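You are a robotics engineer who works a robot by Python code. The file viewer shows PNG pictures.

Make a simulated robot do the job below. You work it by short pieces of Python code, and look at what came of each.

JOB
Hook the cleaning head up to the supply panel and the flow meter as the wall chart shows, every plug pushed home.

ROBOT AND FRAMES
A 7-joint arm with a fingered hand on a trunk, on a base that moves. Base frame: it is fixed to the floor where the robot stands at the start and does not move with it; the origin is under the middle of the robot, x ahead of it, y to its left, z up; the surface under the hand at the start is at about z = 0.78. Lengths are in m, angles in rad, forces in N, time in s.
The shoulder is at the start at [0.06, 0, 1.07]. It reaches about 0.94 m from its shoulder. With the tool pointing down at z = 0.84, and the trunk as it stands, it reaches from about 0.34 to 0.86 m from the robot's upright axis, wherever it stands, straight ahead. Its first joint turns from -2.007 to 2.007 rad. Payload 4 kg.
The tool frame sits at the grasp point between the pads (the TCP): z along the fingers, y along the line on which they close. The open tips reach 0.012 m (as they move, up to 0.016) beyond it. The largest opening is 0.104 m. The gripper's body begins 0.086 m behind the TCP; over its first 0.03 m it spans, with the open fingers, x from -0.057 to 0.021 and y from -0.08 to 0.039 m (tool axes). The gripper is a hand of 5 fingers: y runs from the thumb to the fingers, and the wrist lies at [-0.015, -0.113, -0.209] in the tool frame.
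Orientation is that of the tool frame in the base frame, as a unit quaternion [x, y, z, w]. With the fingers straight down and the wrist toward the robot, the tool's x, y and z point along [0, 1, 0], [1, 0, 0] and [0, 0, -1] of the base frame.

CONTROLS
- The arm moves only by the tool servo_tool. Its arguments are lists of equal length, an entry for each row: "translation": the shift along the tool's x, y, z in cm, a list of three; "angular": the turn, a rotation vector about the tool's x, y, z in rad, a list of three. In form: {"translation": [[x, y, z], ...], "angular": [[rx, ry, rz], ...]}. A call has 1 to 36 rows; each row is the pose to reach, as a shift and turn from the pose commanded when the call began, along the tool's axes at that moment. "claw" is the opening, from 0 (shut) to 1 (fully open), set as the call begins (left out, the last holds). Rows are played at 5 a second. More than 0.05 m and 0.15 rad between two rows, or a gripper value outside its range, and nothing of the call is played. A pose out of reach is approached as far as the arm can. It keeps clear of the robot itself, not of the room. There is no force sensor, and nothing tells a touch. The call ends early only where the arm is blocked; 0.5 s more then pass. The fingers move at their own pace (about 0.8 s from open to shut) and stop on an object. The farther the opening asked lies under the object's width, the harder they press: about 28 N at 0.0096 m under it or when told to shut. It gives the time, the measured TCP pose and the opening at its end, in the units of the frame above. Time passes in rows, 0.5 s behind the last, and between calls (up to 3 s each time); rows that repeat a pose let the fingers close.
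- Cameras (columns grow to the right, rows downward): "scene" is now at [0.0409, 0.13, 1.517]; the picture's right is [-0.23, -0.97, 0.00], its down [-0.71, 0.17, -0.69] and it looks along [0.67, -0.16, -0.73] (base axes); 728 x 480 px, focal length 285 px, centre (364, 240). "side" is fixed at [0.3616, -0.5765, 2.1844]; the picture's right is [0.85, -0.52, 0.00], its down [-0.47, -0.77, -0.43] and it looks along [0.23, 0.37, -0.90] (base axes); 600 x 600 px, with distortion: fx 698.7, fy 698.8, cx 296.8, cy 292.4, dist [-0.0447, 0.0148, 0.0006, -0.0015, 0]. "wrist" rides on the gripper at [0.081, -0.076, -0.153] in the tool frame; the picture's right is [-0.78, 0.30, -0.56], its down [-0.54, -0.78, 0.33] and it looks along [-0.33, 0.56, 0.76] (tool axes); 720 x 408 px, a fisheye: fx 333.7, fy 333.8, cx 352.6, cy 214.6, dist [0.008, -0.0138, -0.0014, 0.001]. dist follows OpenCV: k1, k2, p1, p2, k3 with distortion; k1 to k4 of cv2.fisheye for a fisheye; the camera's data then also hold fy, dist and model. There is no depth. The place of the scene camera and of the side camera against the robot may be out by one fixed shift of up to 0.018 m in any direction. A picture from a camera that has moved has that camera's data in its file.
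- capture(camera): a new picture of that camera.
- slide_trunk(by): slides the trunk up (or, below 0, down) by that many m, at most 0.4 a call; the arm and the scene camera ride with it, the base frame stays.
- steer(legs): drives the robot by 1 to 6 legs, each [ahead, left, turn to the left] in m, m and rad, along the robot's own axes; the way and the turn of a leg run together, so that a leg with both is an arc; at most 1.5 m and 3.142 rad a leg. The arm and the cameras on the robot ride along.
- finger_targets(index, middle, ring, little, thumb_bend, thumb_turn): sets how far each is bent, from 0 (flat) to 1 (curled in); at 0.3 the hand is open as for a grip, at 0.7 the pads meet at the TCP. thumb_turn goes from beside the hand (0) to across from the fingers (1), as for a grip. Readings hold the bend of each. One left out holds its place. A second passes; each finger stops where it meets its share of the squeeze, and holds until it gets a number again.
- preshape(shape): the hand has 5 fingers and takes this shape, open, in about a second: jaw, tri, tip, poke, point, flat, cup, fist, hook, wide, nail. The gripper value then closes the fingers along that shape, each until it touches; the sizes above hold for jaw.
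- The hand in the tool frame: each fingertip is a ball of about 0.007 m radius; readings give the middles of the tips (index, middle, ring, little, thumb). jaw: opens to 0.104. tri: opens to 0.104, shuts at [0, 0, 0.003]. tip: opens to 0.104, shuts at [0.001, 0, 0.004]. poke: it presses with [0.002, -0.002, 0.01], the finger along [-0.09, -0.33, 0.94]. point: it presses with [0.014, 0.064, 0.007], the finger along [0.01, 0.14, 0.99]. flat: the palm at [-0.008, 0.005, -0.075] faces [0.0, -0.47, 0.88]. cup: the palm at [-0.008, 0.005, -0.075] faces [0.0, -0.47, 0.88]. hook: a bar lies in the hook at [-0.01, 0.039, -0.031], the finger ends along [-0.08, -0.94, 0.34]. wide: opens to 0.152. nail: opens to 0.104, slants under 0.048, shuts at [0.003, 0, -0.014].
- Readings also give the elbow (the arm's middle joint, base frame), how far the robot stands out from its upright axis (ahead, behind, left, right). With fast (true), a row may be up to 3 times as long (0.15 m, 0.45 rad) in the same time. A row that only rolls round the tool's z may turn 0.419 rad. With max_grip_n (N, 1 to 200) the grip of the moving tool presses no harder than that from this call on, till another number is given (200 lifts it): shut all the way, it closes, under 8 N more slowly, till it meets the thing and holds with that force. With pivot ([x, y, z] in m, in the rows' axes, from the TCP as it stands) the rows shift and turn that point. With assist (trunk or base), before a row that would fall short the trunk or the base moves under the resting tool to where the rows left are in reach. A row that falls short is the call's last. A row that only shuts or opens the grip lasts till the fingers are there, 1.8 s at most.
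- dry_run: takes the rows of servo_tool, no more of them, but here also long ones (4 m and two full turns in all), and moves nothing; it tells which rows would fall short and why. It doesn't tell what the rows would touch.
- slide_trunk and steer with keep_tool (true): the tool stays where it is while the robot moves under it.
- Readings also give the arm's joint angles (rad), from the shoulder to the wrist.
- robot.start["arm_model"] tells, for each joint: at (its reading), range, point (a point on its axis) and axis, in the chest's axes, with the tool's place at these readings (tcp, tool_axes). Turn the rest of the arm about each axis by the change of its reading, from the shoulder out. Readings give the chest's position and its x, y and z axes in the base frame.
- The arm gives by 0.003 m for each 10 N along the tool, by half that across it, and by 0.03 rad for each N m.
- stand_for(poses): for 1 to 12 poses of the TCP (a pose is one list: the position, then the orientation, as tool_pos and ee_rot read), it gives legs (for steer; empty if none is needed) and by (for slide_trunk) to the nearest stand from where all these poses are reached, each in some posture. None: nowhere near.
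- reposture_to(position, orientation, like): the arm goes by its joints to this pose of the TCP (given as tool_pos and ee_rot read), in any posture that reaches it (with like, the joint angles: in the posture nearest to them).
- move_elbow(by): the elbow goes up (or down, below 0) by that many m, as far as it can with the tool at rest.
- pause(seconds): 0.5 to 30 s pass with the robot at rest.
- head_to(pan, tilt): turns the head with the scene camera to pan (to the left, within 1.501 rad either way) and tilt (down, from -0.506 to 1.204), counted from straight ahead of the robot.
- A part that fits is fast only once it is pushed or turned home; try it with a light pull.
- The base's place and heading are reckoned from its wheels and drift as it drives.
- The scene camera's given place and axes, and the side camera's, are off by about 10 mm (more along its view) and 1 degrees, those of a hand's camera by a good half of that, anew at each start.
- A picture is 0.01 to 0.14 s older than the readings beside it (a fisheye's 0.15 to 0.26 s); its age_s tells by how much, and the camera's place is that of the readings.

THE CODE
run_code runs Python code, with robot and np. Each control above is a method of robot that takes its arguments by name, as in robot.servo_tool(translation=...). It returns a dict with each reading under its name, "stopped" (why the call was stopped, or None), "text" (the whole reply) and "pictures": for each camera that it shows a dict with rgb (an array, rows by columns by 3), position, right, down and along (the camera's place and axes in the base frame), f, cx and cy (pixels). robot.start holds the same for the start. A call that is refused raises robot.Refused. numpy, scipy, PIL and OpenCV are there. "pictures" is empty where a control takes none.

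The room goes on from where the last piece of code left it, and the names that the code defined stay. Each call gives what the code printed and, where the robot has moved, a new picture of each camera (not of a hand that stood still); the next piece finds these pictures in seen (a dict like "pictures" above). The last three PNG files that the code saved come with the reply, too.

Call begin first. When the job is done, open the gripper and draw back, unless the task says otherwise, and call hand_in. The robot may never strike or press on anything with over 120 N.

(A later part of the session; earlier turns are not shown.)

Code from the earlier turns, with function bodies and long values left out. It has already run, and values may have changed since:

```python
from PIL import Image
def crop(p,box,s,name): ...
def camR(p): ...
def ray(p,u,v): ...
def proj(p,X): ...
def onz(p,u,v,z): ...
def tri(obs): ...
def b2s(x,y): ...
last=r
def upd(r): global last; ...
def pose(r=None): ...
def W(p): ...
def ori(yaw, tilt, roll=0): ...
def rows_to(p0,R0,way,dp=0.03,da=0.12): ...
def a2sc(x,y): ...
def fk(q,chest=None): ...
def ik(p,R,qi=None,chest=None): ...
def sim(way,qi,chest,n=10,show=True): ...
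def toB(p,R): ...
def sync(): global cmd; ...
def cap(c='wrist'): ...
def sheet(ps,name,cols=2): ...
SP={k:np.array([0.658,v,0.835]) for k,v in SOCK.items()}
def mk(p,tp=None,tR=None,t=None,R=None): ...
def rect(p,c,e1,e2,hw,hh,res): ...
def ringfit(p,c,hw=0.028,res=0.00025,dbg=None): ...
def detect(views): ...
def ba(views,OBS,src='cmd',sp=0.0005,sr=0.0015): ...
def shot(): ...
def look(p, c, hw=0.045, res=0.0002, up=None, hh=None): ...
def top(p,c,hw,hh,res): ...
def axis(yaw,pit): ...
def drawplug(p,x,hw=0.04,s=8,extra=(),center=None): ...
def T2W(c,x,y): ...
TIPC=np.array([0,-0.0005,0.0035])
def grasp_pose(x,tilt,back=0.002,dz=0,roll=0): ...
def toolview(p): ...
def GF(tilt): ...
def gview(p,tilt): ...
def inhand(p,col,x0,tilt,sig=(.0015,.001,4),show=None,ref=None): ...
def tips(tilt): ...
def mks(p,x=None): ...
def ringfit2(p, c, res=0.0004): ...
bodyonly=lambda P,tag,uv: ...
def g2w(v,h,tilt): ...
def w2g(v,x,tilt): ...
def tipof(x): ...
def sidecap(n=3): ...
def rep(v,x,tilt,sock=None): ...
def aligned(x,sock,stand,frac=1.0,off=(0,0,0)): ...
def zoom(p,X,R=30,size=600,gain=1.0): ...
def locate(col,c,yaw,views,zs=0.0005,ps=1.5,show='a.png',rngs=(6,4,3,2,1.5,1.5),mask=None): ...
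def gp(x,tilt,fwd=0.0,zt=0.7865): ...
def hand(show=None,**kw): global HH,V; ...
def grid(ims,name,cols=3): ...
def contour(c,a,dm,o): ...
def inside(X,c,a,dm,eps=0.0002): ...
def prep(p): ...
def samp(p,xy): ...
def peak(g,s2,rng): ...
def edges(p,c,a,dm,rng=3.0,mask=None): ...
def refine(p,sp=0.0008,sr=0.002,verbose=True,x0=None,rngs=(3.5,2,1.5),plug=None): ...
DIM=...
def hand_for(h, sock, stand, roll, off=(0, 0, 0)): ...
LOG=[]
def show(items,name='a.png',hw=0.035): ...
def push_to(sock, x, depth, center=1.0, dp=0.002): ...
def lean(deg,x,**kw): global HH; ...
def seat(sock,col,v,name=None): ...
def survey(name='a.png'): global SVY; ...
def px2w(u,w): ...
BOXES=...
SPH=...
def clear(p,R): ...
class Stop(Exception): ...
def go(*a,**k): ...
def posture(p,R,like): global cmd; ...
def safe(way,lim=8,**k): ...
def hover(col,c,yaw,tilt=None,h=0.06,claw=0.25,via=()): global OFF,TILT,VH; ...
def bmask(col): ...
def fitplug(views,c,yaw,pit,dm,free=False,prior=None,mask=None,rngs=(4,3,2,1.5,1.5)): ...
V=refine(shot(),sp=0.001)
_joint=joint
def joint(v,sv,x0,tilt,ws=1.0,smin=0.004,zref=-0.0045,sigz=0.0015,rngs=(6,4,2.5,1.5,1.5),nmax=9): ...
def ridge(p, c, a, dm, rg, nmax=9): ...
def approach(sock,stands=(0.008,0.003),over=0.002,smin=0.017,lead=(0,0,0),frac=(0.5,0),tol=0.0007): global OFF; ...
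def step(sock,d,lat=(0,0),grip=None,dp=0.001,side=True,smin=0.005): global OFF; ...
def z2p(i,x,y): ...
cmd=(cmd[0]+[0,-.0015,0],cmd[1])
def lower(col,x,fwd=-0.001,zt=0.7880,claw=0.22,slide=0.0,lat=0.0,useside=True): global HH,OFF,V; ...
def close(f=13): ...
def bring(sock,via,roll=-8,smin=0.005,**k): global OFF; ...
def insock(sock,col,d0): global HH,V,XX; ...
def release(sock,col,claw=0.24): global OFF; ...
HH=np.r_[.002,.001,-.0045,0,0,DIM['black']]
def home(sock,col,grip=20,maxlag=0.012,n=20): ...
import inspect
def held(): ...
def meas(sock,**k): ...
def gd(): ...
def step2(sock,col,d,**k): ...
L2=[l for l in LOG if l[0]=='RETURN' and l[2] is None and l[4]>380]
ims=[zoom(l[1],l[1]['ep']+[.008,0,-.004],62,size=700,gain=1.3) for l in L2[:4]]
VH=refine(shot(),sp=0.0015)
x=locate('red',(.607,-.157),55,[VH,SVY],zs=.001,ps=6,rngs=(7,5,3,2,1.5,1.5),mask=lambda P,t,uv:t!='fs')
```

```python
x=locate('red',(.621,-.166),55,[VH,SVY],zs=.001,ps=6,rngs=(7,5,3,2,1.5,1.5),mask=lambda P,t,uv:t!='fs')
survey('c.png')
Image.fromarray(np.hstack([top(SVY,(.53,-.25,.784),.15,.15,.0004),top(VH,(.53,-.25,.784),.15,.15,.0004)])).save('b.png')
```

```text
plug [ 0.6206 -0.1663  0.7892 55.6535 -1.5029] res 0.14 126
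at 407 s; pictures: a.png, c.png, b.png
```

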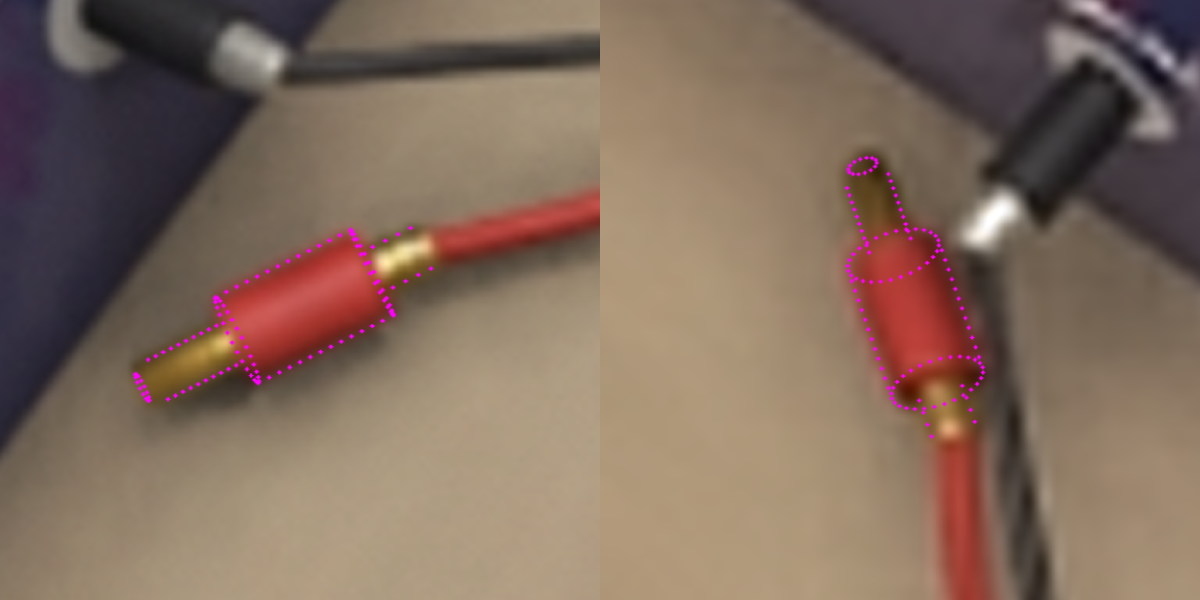

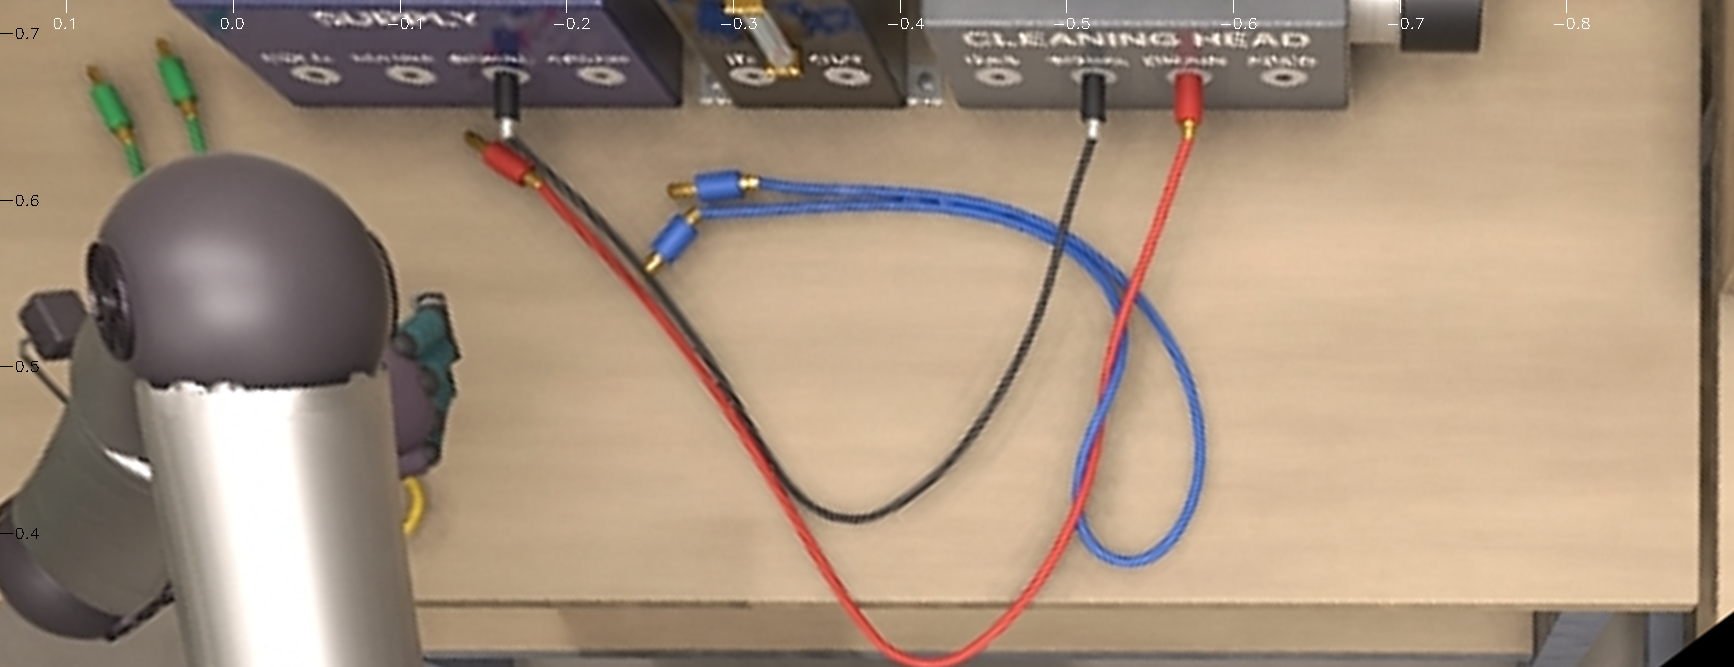

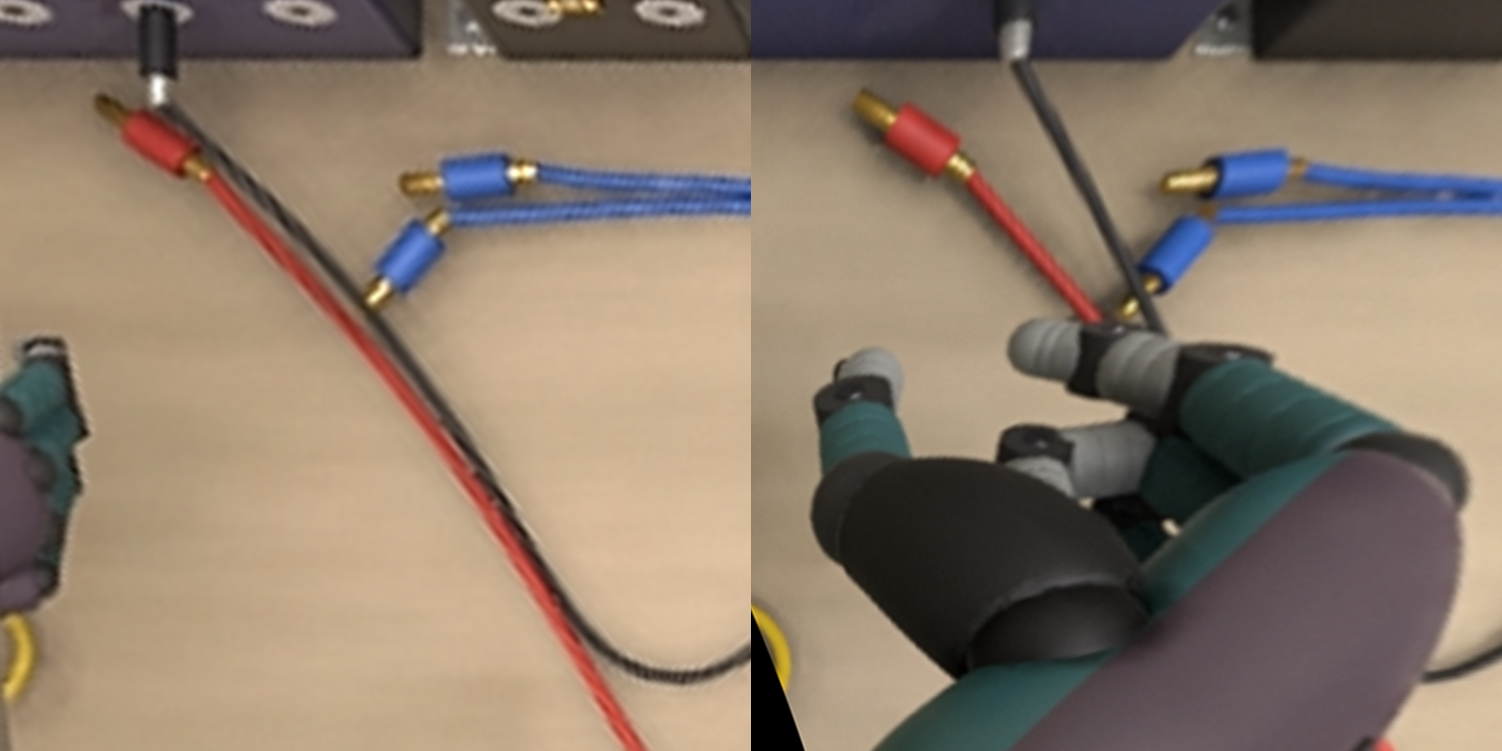

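```python
TILT=22
c=np.array([.571,-.217,0]);R=ori(42,22,0);lf=np.array([-np.sin(np.radians(42)),np.cos(np.radians(42)),0])
def at(c,z,R): 
    c=np.array(c,float).copy();c[2]=z;return (c-R@TIPC,R)
print(clear(*at(c,.788,R)),clear(*at(c+lf*.048,.801,R)))
safe([at(c+lf*.05,.88,R),at(c+lf*.048,.82,R),at(c+lf*.048,.802,R)],lim=3,claw=0.13,max_grip_n=200,dp=0.02,hold=1);tips(22)
v1=refine(shot(),sp=.0015);OFF=v1['off'].copy()
p,_=at(c,.802,R)
go((p-OFF[:3],R),dp=0.008,hold=1)
v2=refine(shot(),sp=.0015)
Image.fromarray(np.hstack([zoom(v1,v1['ep'],130,700),zoom(v2,v2['ep'],130,700)])).save('a.png')
Image.fromarray(zoom(sidecap(),c+[0,0,.79],60,700)).save('b.png')
```

```text
[113.  40.  80.  51.  60. 151.  26.  16.] [147.  53.  93.  64.  73. 164.  39.  29.]
at [ 0.5384 -0.1825  0.806 ] err mm [0.2 0.1 0.8] deg [-0.02  0.17 -0.13] gap 0.0113 q [0.199, 1.248, 0.539, 1.929, 0.74, -0.998, 0.01]
tips [[1.5, -13.8, -4.9], [1.0, 14.6, -2.7]] gap 0.0113 [0.63, 0.93, 0.95, 0.96, 0.66, 1.0]
refine ['COLD', 'RETURN', 'SSIG', 'ARGON', 'IN', 'OUT', 'GAS'] [ 0.  -0.2  0.2  0.7 -3.1 -0.8] med 0.12
at [ 0.5697 -0.2182  0.8054] err mm [-0.7 -0.2  0.3] deg [-0.02  0.17 -0.13] gap 0.0113 q [0.258, 1.234, 0.499, 1.855, 0.712, -0.885, -0.044]
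refine ['COLD', 'RETURN', 'SSIG', 'ARGON', 'IN', 'OUT', 'GAS', 'HSIG'] [ 0.5  0.   0.   0.6 -3.7 -1.3] med 0.12
at 413 s; pictures: scene, wrist, side, a.png, b.png
```

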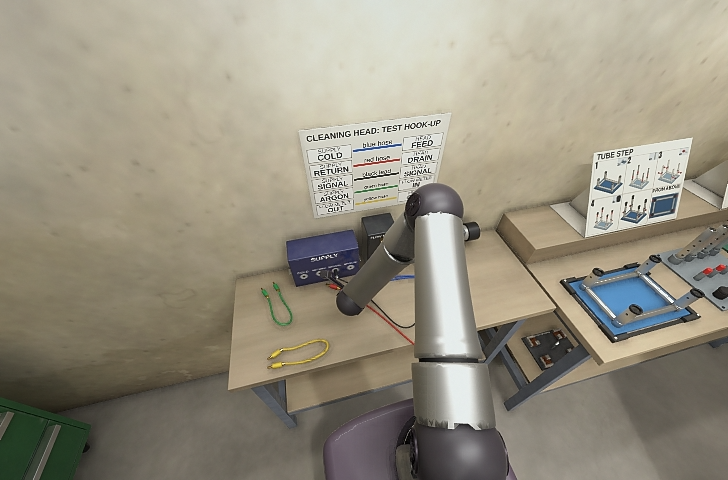

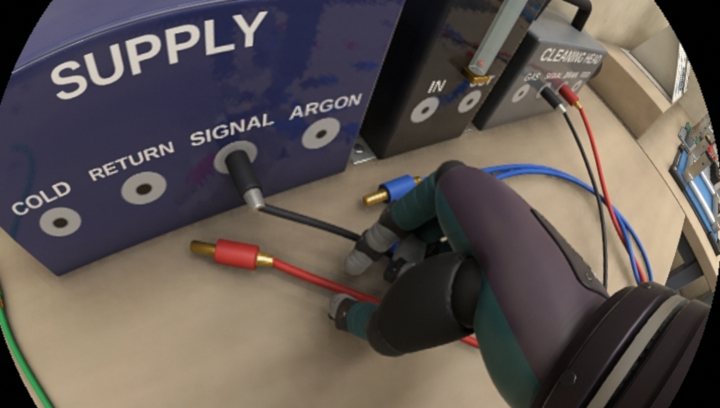

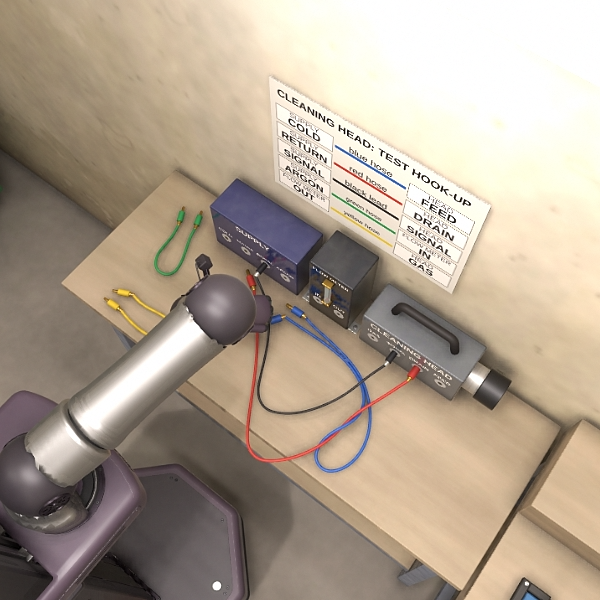

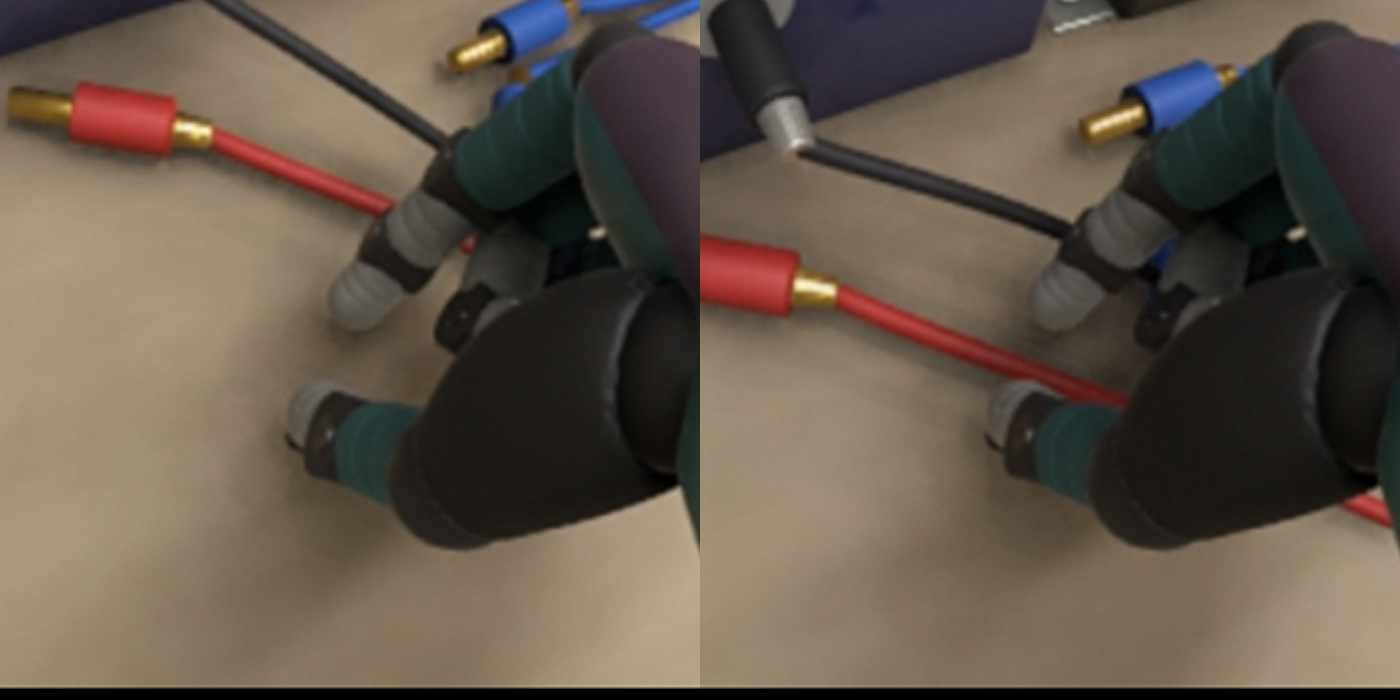

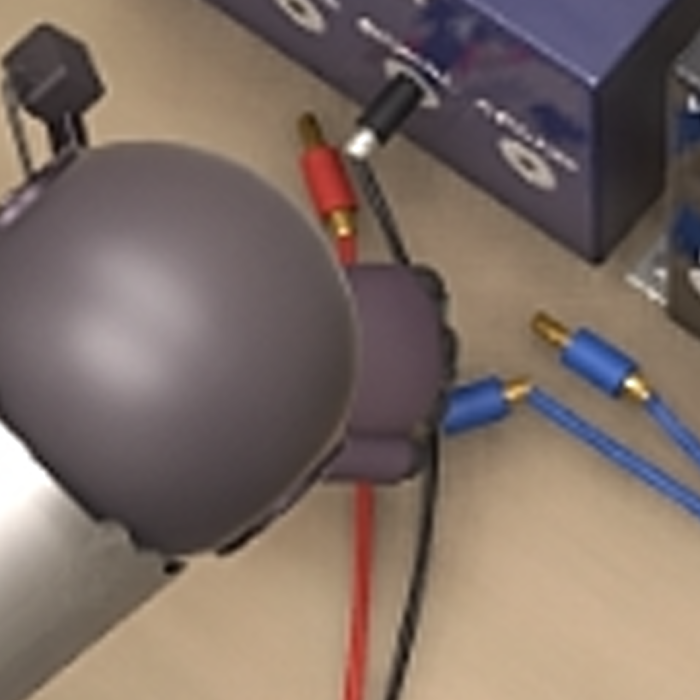

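```python
go((cmd[0]+[0,0,-.013],None),dp=0.005,hold=1)
go((cmd[0],None),claw=0.0,max_grip_n=8,hold=3,quiet=True);tips(22);print(gd())
go([(cmd[0]+[-.02,.025,.0005],None),(cmd[0]+[-.05,.085,.0005],ori(30,22))],dp=0.012,hold=1);tips(22);print(gd())
v1=shot();Image.fromarray(zoom(v1,pose()[0],150,700)).save('a.png')
go((cmd[0],None),claw=0.15,max_grip_n=200,hold=2,quiet=True)
go([(cmd[0]+[0,0,.03],None),((.47,-.05,.93),ori(25,40))],dp=0.02,hold=1)
survey('c.png')
```

```text
at [ 0.5711 -0.2193  0.793 ] err mm [ 0.7 -1.2  0.9] deg [-0.11  0.04 -0.16] gap 0.0148 q [0.253, 1.269, 0.49, 1.833, 0.688, -0.892, -0.028]
tips [[2.4, -5.6, -4.5], [1.1, 6.4, -3.5]] gap 0.0 [0.68, 0.98, 1.0, 1.0, 0.7, 1.0]
12.1
at [ 0.5204 -0.1331  0.794 ] err mm [ 0.1 -0.   1.4] deg [-0.23  0.32  0.09] gap 0.0 q [0.045, 1.337, 0.628, 1.838, 0.995, -1.192, 0.082]
tips [[4.0, -6.9, -4.8], [1.6, 4.5, -4.1]] gap 0.0 [0.67, 0.99, 1.0, 1.0, 0.7, 1.0]
11.7
at [ 0.4696 -0.0505  0.9301] err mm [-0.4 -0.5  0.1] deg [-0.19  0.41  0.  ] gap 0.0148 q [-0.099, 1.136, 0.846, 2.066, 1.11, -1.51, 0.443]
at 424 s; pictures: scene, wrist, side, a.png, c.png
```

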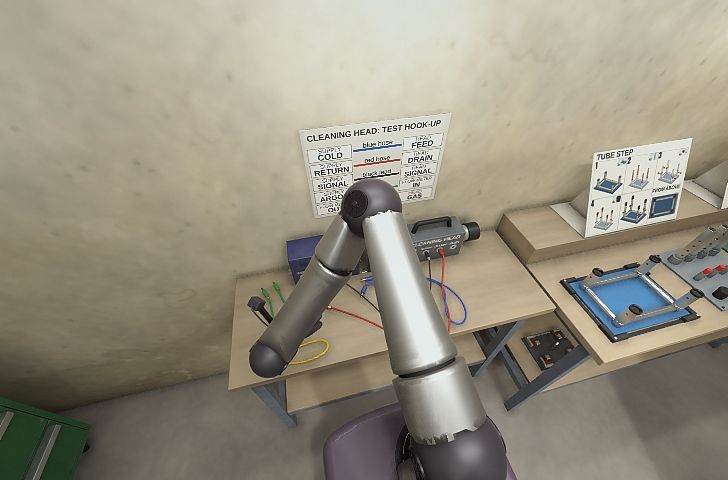

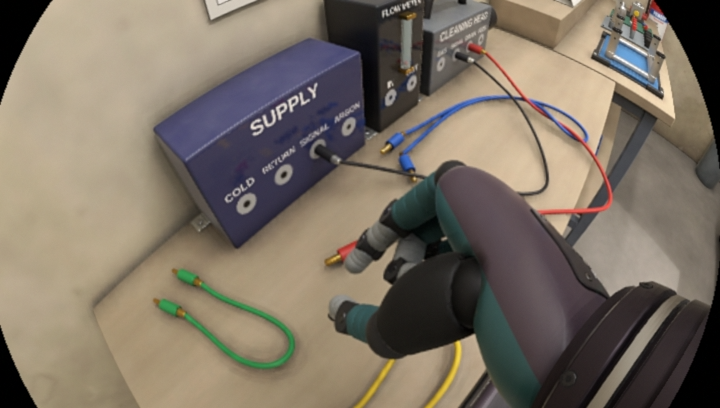

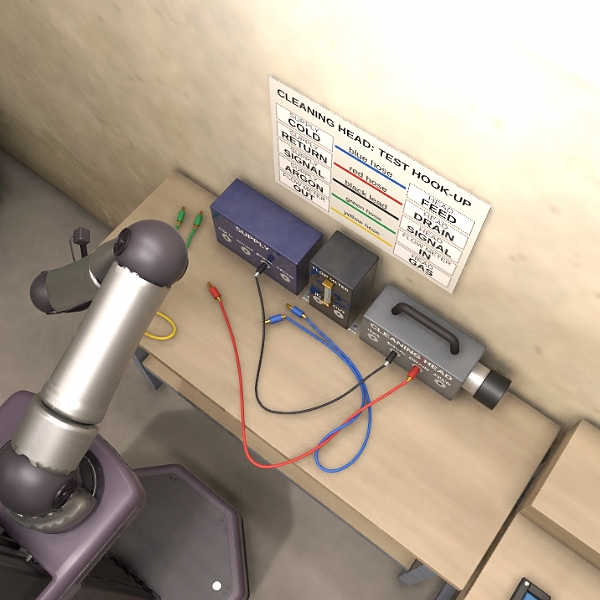

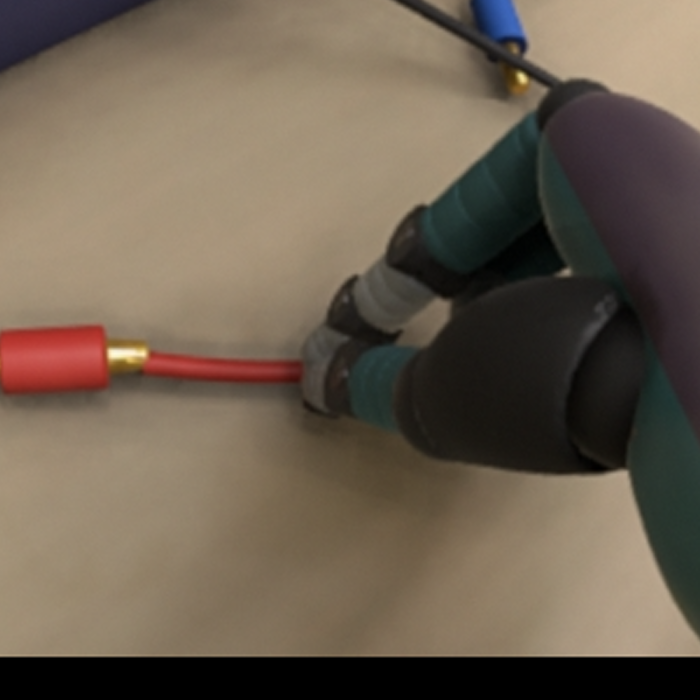

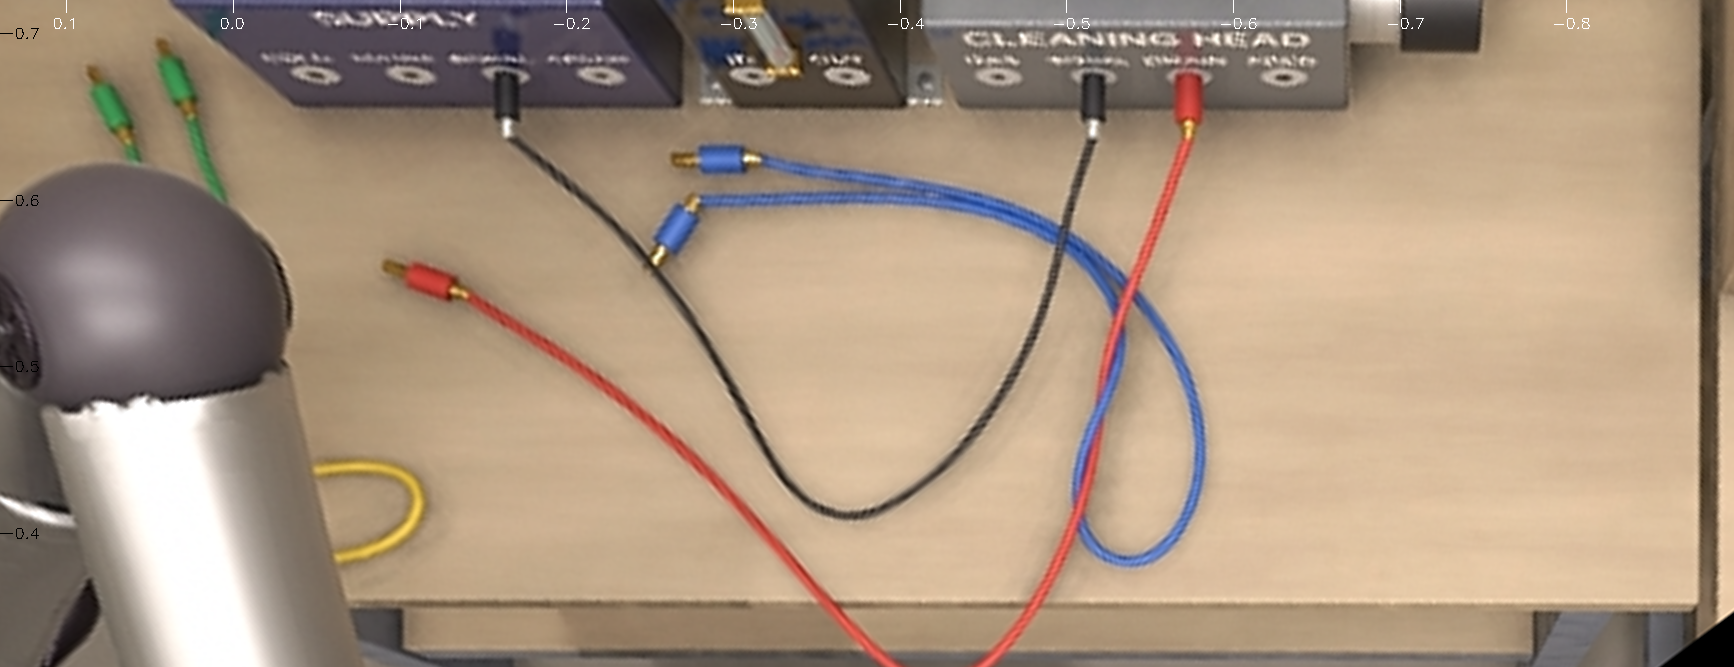

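```python
x=hover('red',(.551,-.1175),70,tilt=40)
x=lower('red',x,fwd=-0.002,zt=0.7855,claw=0.22)
def watch(n,dt=1.5,ims=None):
    global HH,V
    for i in range(n):
        V=refine(shot(),verbose=False,sp=.0005);x=joint(V,None,g2w(V,HH,TILT),TILT,sigz=0.003);HH=w2g(V,x,TILT)
        f=np.array(last['fingertips'])[[0,4]]@GF(TILT).T*1000
        cam=GF(TILT)@np.array([.081,-.076,-.153]);d=HH[:3]-cam;ym=f[:,1].mean()/1000;z0=(cam+d*(0-cam[1])/d[1])[2]
        print(last['clock'],'gd',gd(),'c',(HH[:3]*1000).round(1),HH[3:5].round(1),'z@y0 %.1f'%(z0*1000),'tips',f.round(1).tolist())
        if ims is not None: ims.append(zoom(V,V['ep']+[0,0,-.003],55,450,gain=1.2))
        if not held(): break
        if i<n-1: upd(robot.pause(seconds=dt))
go((cmd[0],None),claw=0.0,max_grip_n=5,hold=3,quiet=True)
ims=[];watch(1,ims=ims)
go((cmd[0],None),claw=0.0,max_grip_n=14,hold=5,quiet=True);watch(2,ims=ims)
go((cmd[0]+[0,0,.007],None),dp=0.004,hold=0,quiet=True)
watch(9,2.0,ims)
while len(ims)%4: ims.append(ims[0]*0)
Image.fromarray(np.vstack([np.hstack(ims[i:i+4]) for i in range(0,len(ims),4)])).save('a.png')
```

```text
clear [207.  89. 122.  83.  98. 172.  80.  71.] [169.  29.  62.  39.  38. 112.  20.  11.]
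at [ 0.5423 -0.1415  0.8491] err mm [ 0.1  1.8 -0.1] deg [-0.11  0.36  0.  ] gap 0.0253 q [0.428, 1.218, 0.515, 2.004, -0.162, -0.754, 0.325]
refine ['COLD', 'RETURN', 'SSIG', 'ARGON', 'IN', 'OUT', 'GAS'] [-0.3  0.7  0.1 -1.  -0.6  0.8] med 0.12
plug [ 0.5504 -0.1201  0.7881 70.1922  0.211 ] res 0.14 115
refine ['COLD', 'RETURN', 'SSIG', 'ARGON', 'IN', 'OUT', 'GAS'] [ 0.4 -0.2  0.5 -0.7 -1.  -1.9] med 0.12
tips [[3.0, -18.2, -2.7], [1.7, 19.2, -2.1]] gap 0.0232 [0.6, 0.93, 0.95, 0.96, 0.61, 1.0]
plug [ 0.5504 -0.1201  0.7878 70.5195  0.5505] res 0.11 120
at [ 0.5491 -0.1249  0.7918] err mm [ 0.1 -0.9  4.1] deg [-0.02 -0.12 -0.07] gap 0.0237 q [0.365, 1.396, 0.485, 1.859, -0.202, -0.794, 0.318]
refine ['COLD', 'RETURN', 'SSIG', 'ARGON', 'IN', 'OUT', 'GAS'] [ 1.8 -0.1  3.9  1.5 -2.9  1.1] med 0.13
tips [[2.9, -18.1, -2.9], [2.9, 20.0, -2.3]] gap 0.0242 [0.61, 0.93, 0.95, 0.96, 0.6, 1.0]
plug [ 0.5505 -0.1199  0.7879 70.0376  0.2463] res 0.18 65
in grip frame [ 3.9  1.7 -3.6] [-0.5  0.1] tcp [ 0.5508 -0.1242  0.7915]
433.3 gd 25.8 c [ 4.6 -0.  -4.5] [-1.1  1.4] z@y0 -4.4 tips [[3.9, -11.7, -2.0], [3.5, 14.1, -0.8]]
435.3 gd 24.6 c [ 4.   0.  -3.9] [-1.7  0.3] z@y0 -4.0 tips [[3.9, -11.7, -2.0], [3.9, 12.9, -1.3]]
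437.4 gd 24.6 c [ 4.2 -0.3 -4.6] [-1.4  1. ] z@y0 -3.9 tips [[3.9, -11.7, -2.0], [3.9, 12.9, -1.3]]
439.1 gd 25.8 c [ 3.3  0.2 -5. ] [ 5.8 -0.1] z@y0 -5.3 tips [[2.9, -12.5, -2.8], [2.0, 13.3, -2.7]]
441.7 gd 25.4 c [ 4.5 -0.1 -4.5] [-1.5  0.9] z@y0 -4.3 tips [[2.9, -12.5, -2.8], [3.8, 12.9, -2.3]]
444.3 gd 26.1 c [ 4.2 -0.  -4.5] [-0.5  0.5] z@y0 -4.4 tips [[2.9, -12.5, -2.8], [3.9, 13.5, -0.9]]
446.9 gd 26.1 c [ 4.5 -0.4 -5.3] [-0.2  1. ] z@y0 -4.4 tips [[2.9, -12.5, -2.8], [3.9, 13.5, -0.9]]
449.5 gd 26.1 c [ 4.4 -0.3 -5.2] [-0.2  1.1] z@y0 -4.4 tips [[2.9, -12.5, -2.8], [3.9, 13.5, -0.9]]
452.1 gd 26.1 c [ 4.2 -0.1 -4.6] [-0.3  0.7] z@y0 -4.4 tips [[2.9, -12.5, -2.8], [3.9, 13.5, -0.9]]
454.7 gd 25.6 c [ 3.7  0.6 -4.6] [0.4 0.4] z@y0 -6.0 tips [[3.3, -11.9, -1.9], [3.9, 13.7, -2.5]]
457.3 gd 26.2 c [ 4.6  0.5 -3.9] [-1.7  0.9] z@y0 -5.1 tips [[3.3, -11.9, -1.9], [5.0, 14.2, -1.5]]
459.9 gd 26.2 c [ 4.8  0.2 -4.5] [-1.6  1.3] z@y0 -5.0 tips [[3.3, -11.9, -1.9], [5.0, 14.2, -1.5]]
at 460 s; pictures: scene, wrist, side, a.png
```

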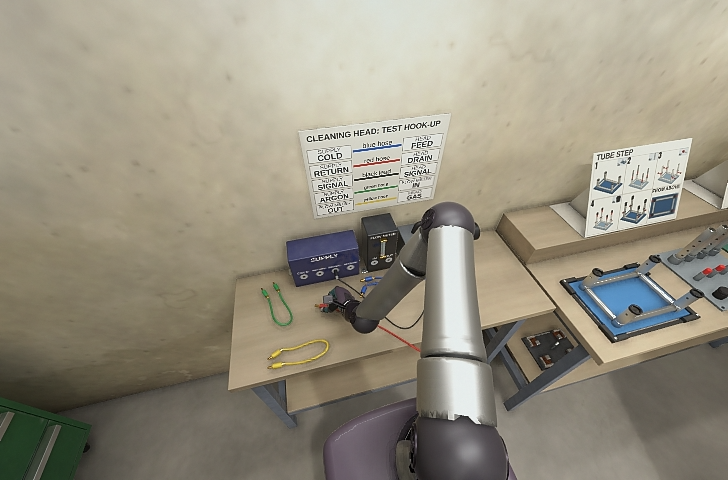

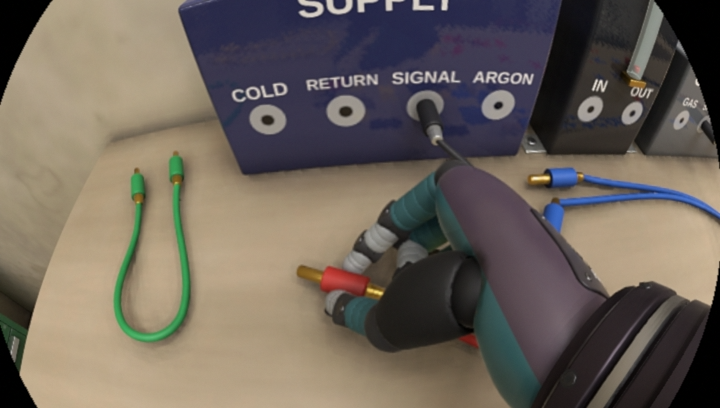

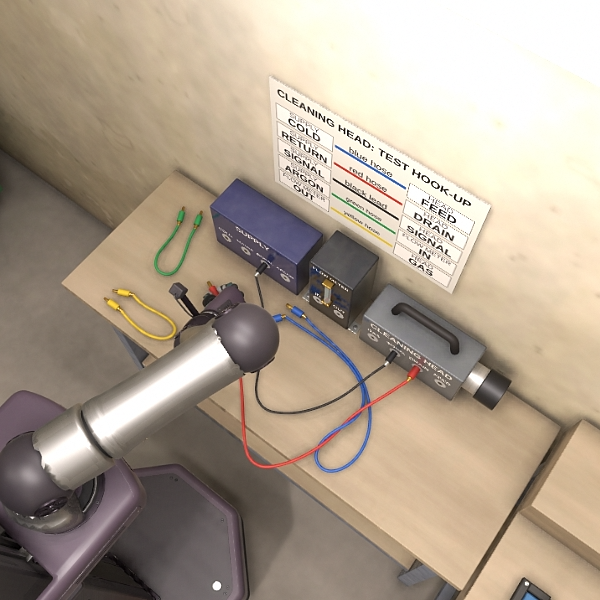

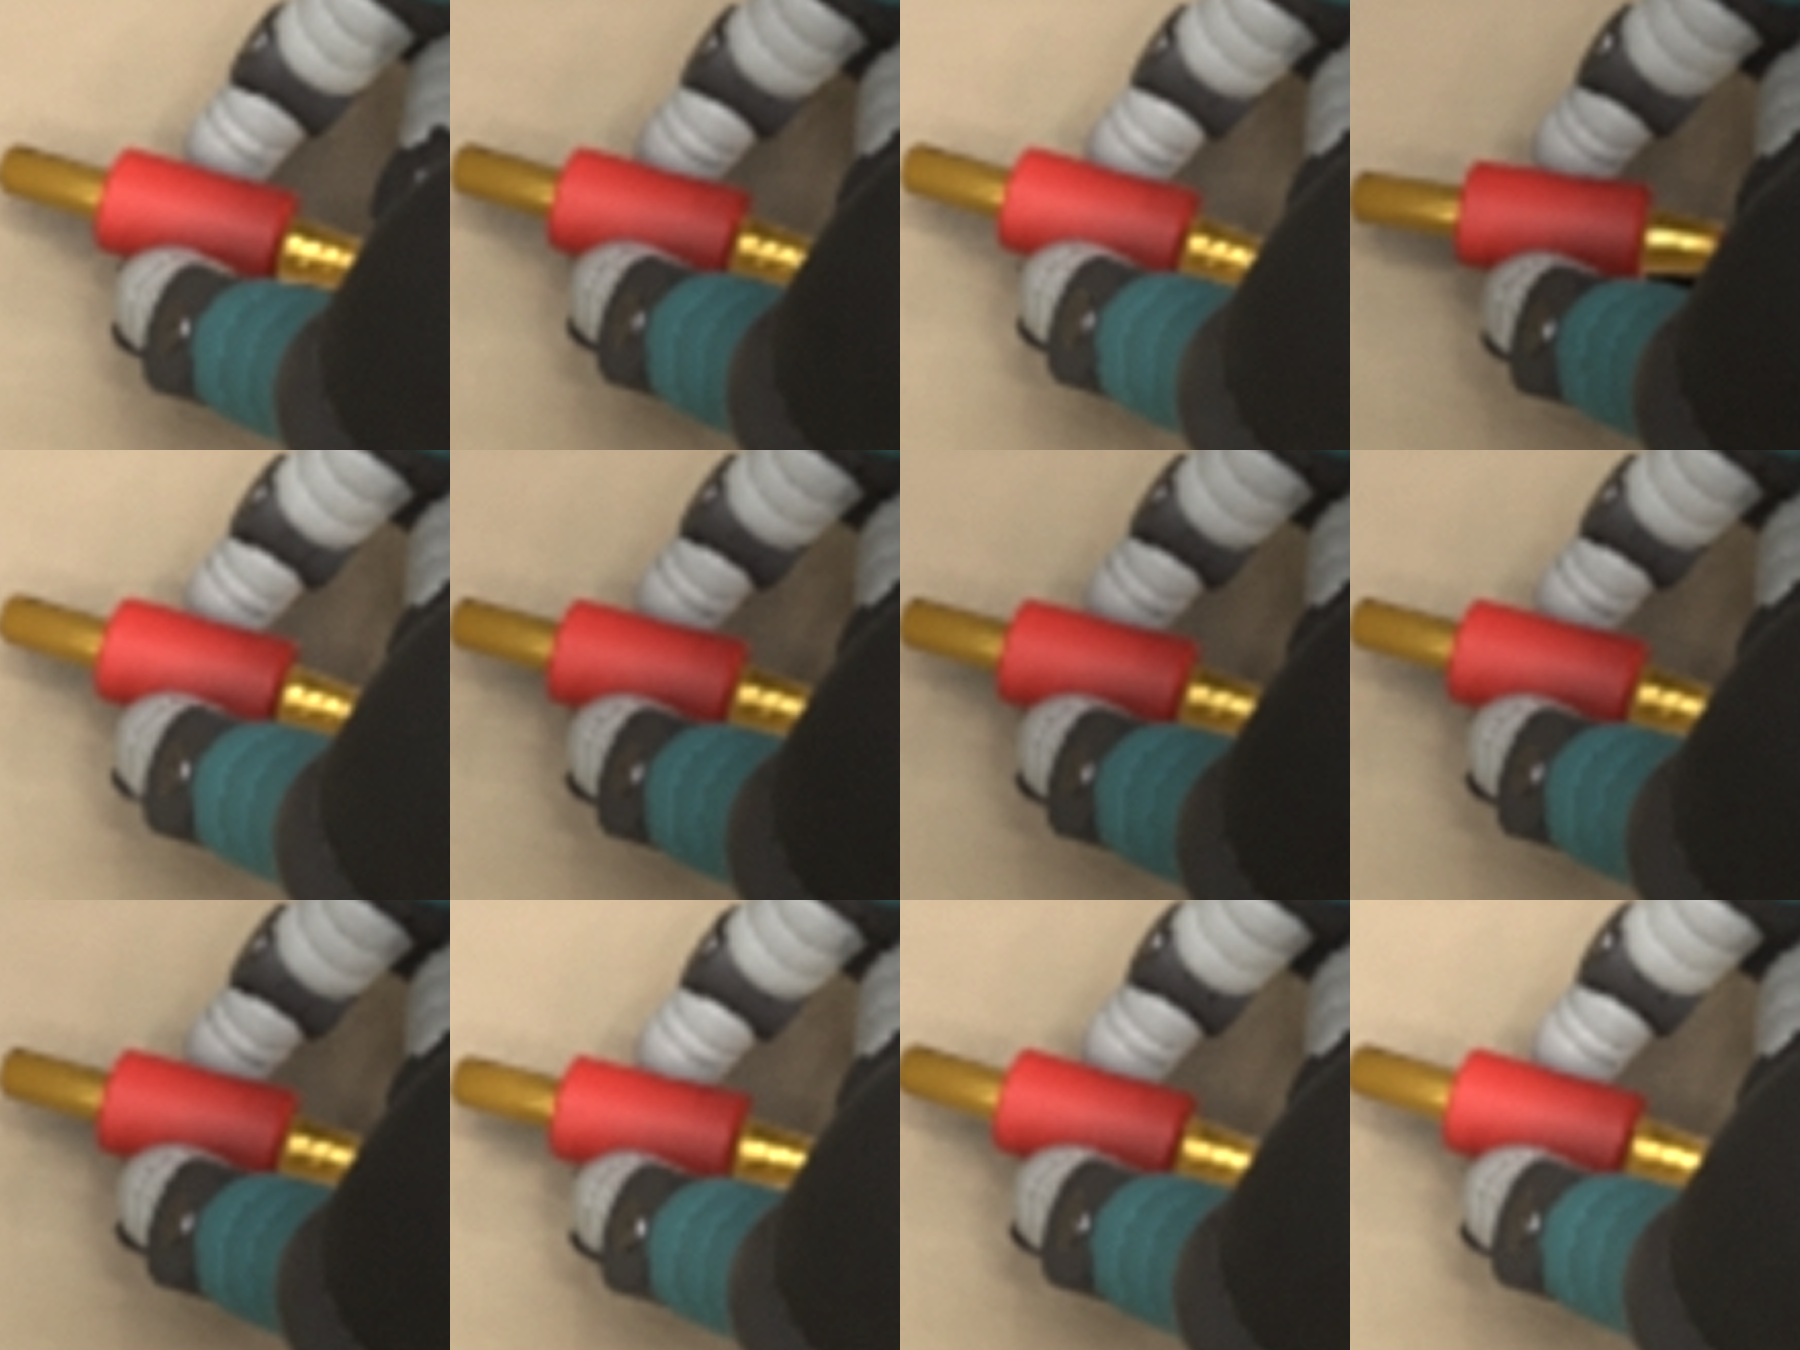

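```python
ims=[];sm=[]
p0=cmd[0].copy();p0[2]=.802
for yw in (70,45,20,0):
    go((p0,ori(yw,40,0)),da=0.12,hold=1,quiet=True);print('yaw',yw)
    watch(2,1.5,ims);sm.append(zoom(sidecap(),p0+[-.03,-.02,0],45,450))
    if not held(): break
if held(): watch(4,2.0,ims)
while len(ims)%4: ims.append(ims[0]*0)
Image.fromarray(np.vstack([np.hstack(ims[i:i+4]) for i in range(0,len(ims),4)])).save('a.png')
Image.fromarray(np.hstack(sm)).save('b.png')
```

```text
yaw 70
461.3 gd 26.2 c [ 4.5  0.6 -3.6] [-1.8  1.3] z@y0 -5.0 tips [[3.3, -11.9, -1.9], [5.0, 14.2, -1.5]]
463.4 gd 26.9 c [ 4.2  0.1 -3.7] [-0.9  2.4] z@y0 -3.9 tips [[3.1, -13.6, -3.0], [4.4, 13.1, 0.3]]
yaw 45
465.5 gd 26.7 c [ 3.7  0.1 -3.6] [1.1 1.6] z@y0 -3.9 tips [[3.2, -12.8, -3.2], [3.1, 13.8, -1.4]]
467.6 gd 26.7 c [ 3.8  0.  -3.6] [1.1 0.7] z@y0 -3.7 tips [[3.2, -12.8, -3.2], [3.1, 13.8, -1.4]]
yaw 20
469.7 gd 26.5 c [ 3.6  0.7 -3.9] [3.8 1.8] z@y0 -5.5 tips [[3.4, -12.6, -2.1], [2.9, 13.9, -1.6]]
472.5 gd 24.5 c [ 4.4  0.5 -6. ] [1.8 2.1] z@y0 -7.1 tips [[3.4, -12.6, -2.1], [4.1, 11.8, 0.3]]
yaw 0
476.4 gd 12.7 c [ 0.8  0.9 -2.9] [ 0.9 10.7] z@y0 -5.0 tips [[3.2, -5.9, -1.2], [1.9, 6.7, -1.3]]
at 476 s; pictures: scene, wrist, side, a.png, b.png
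```

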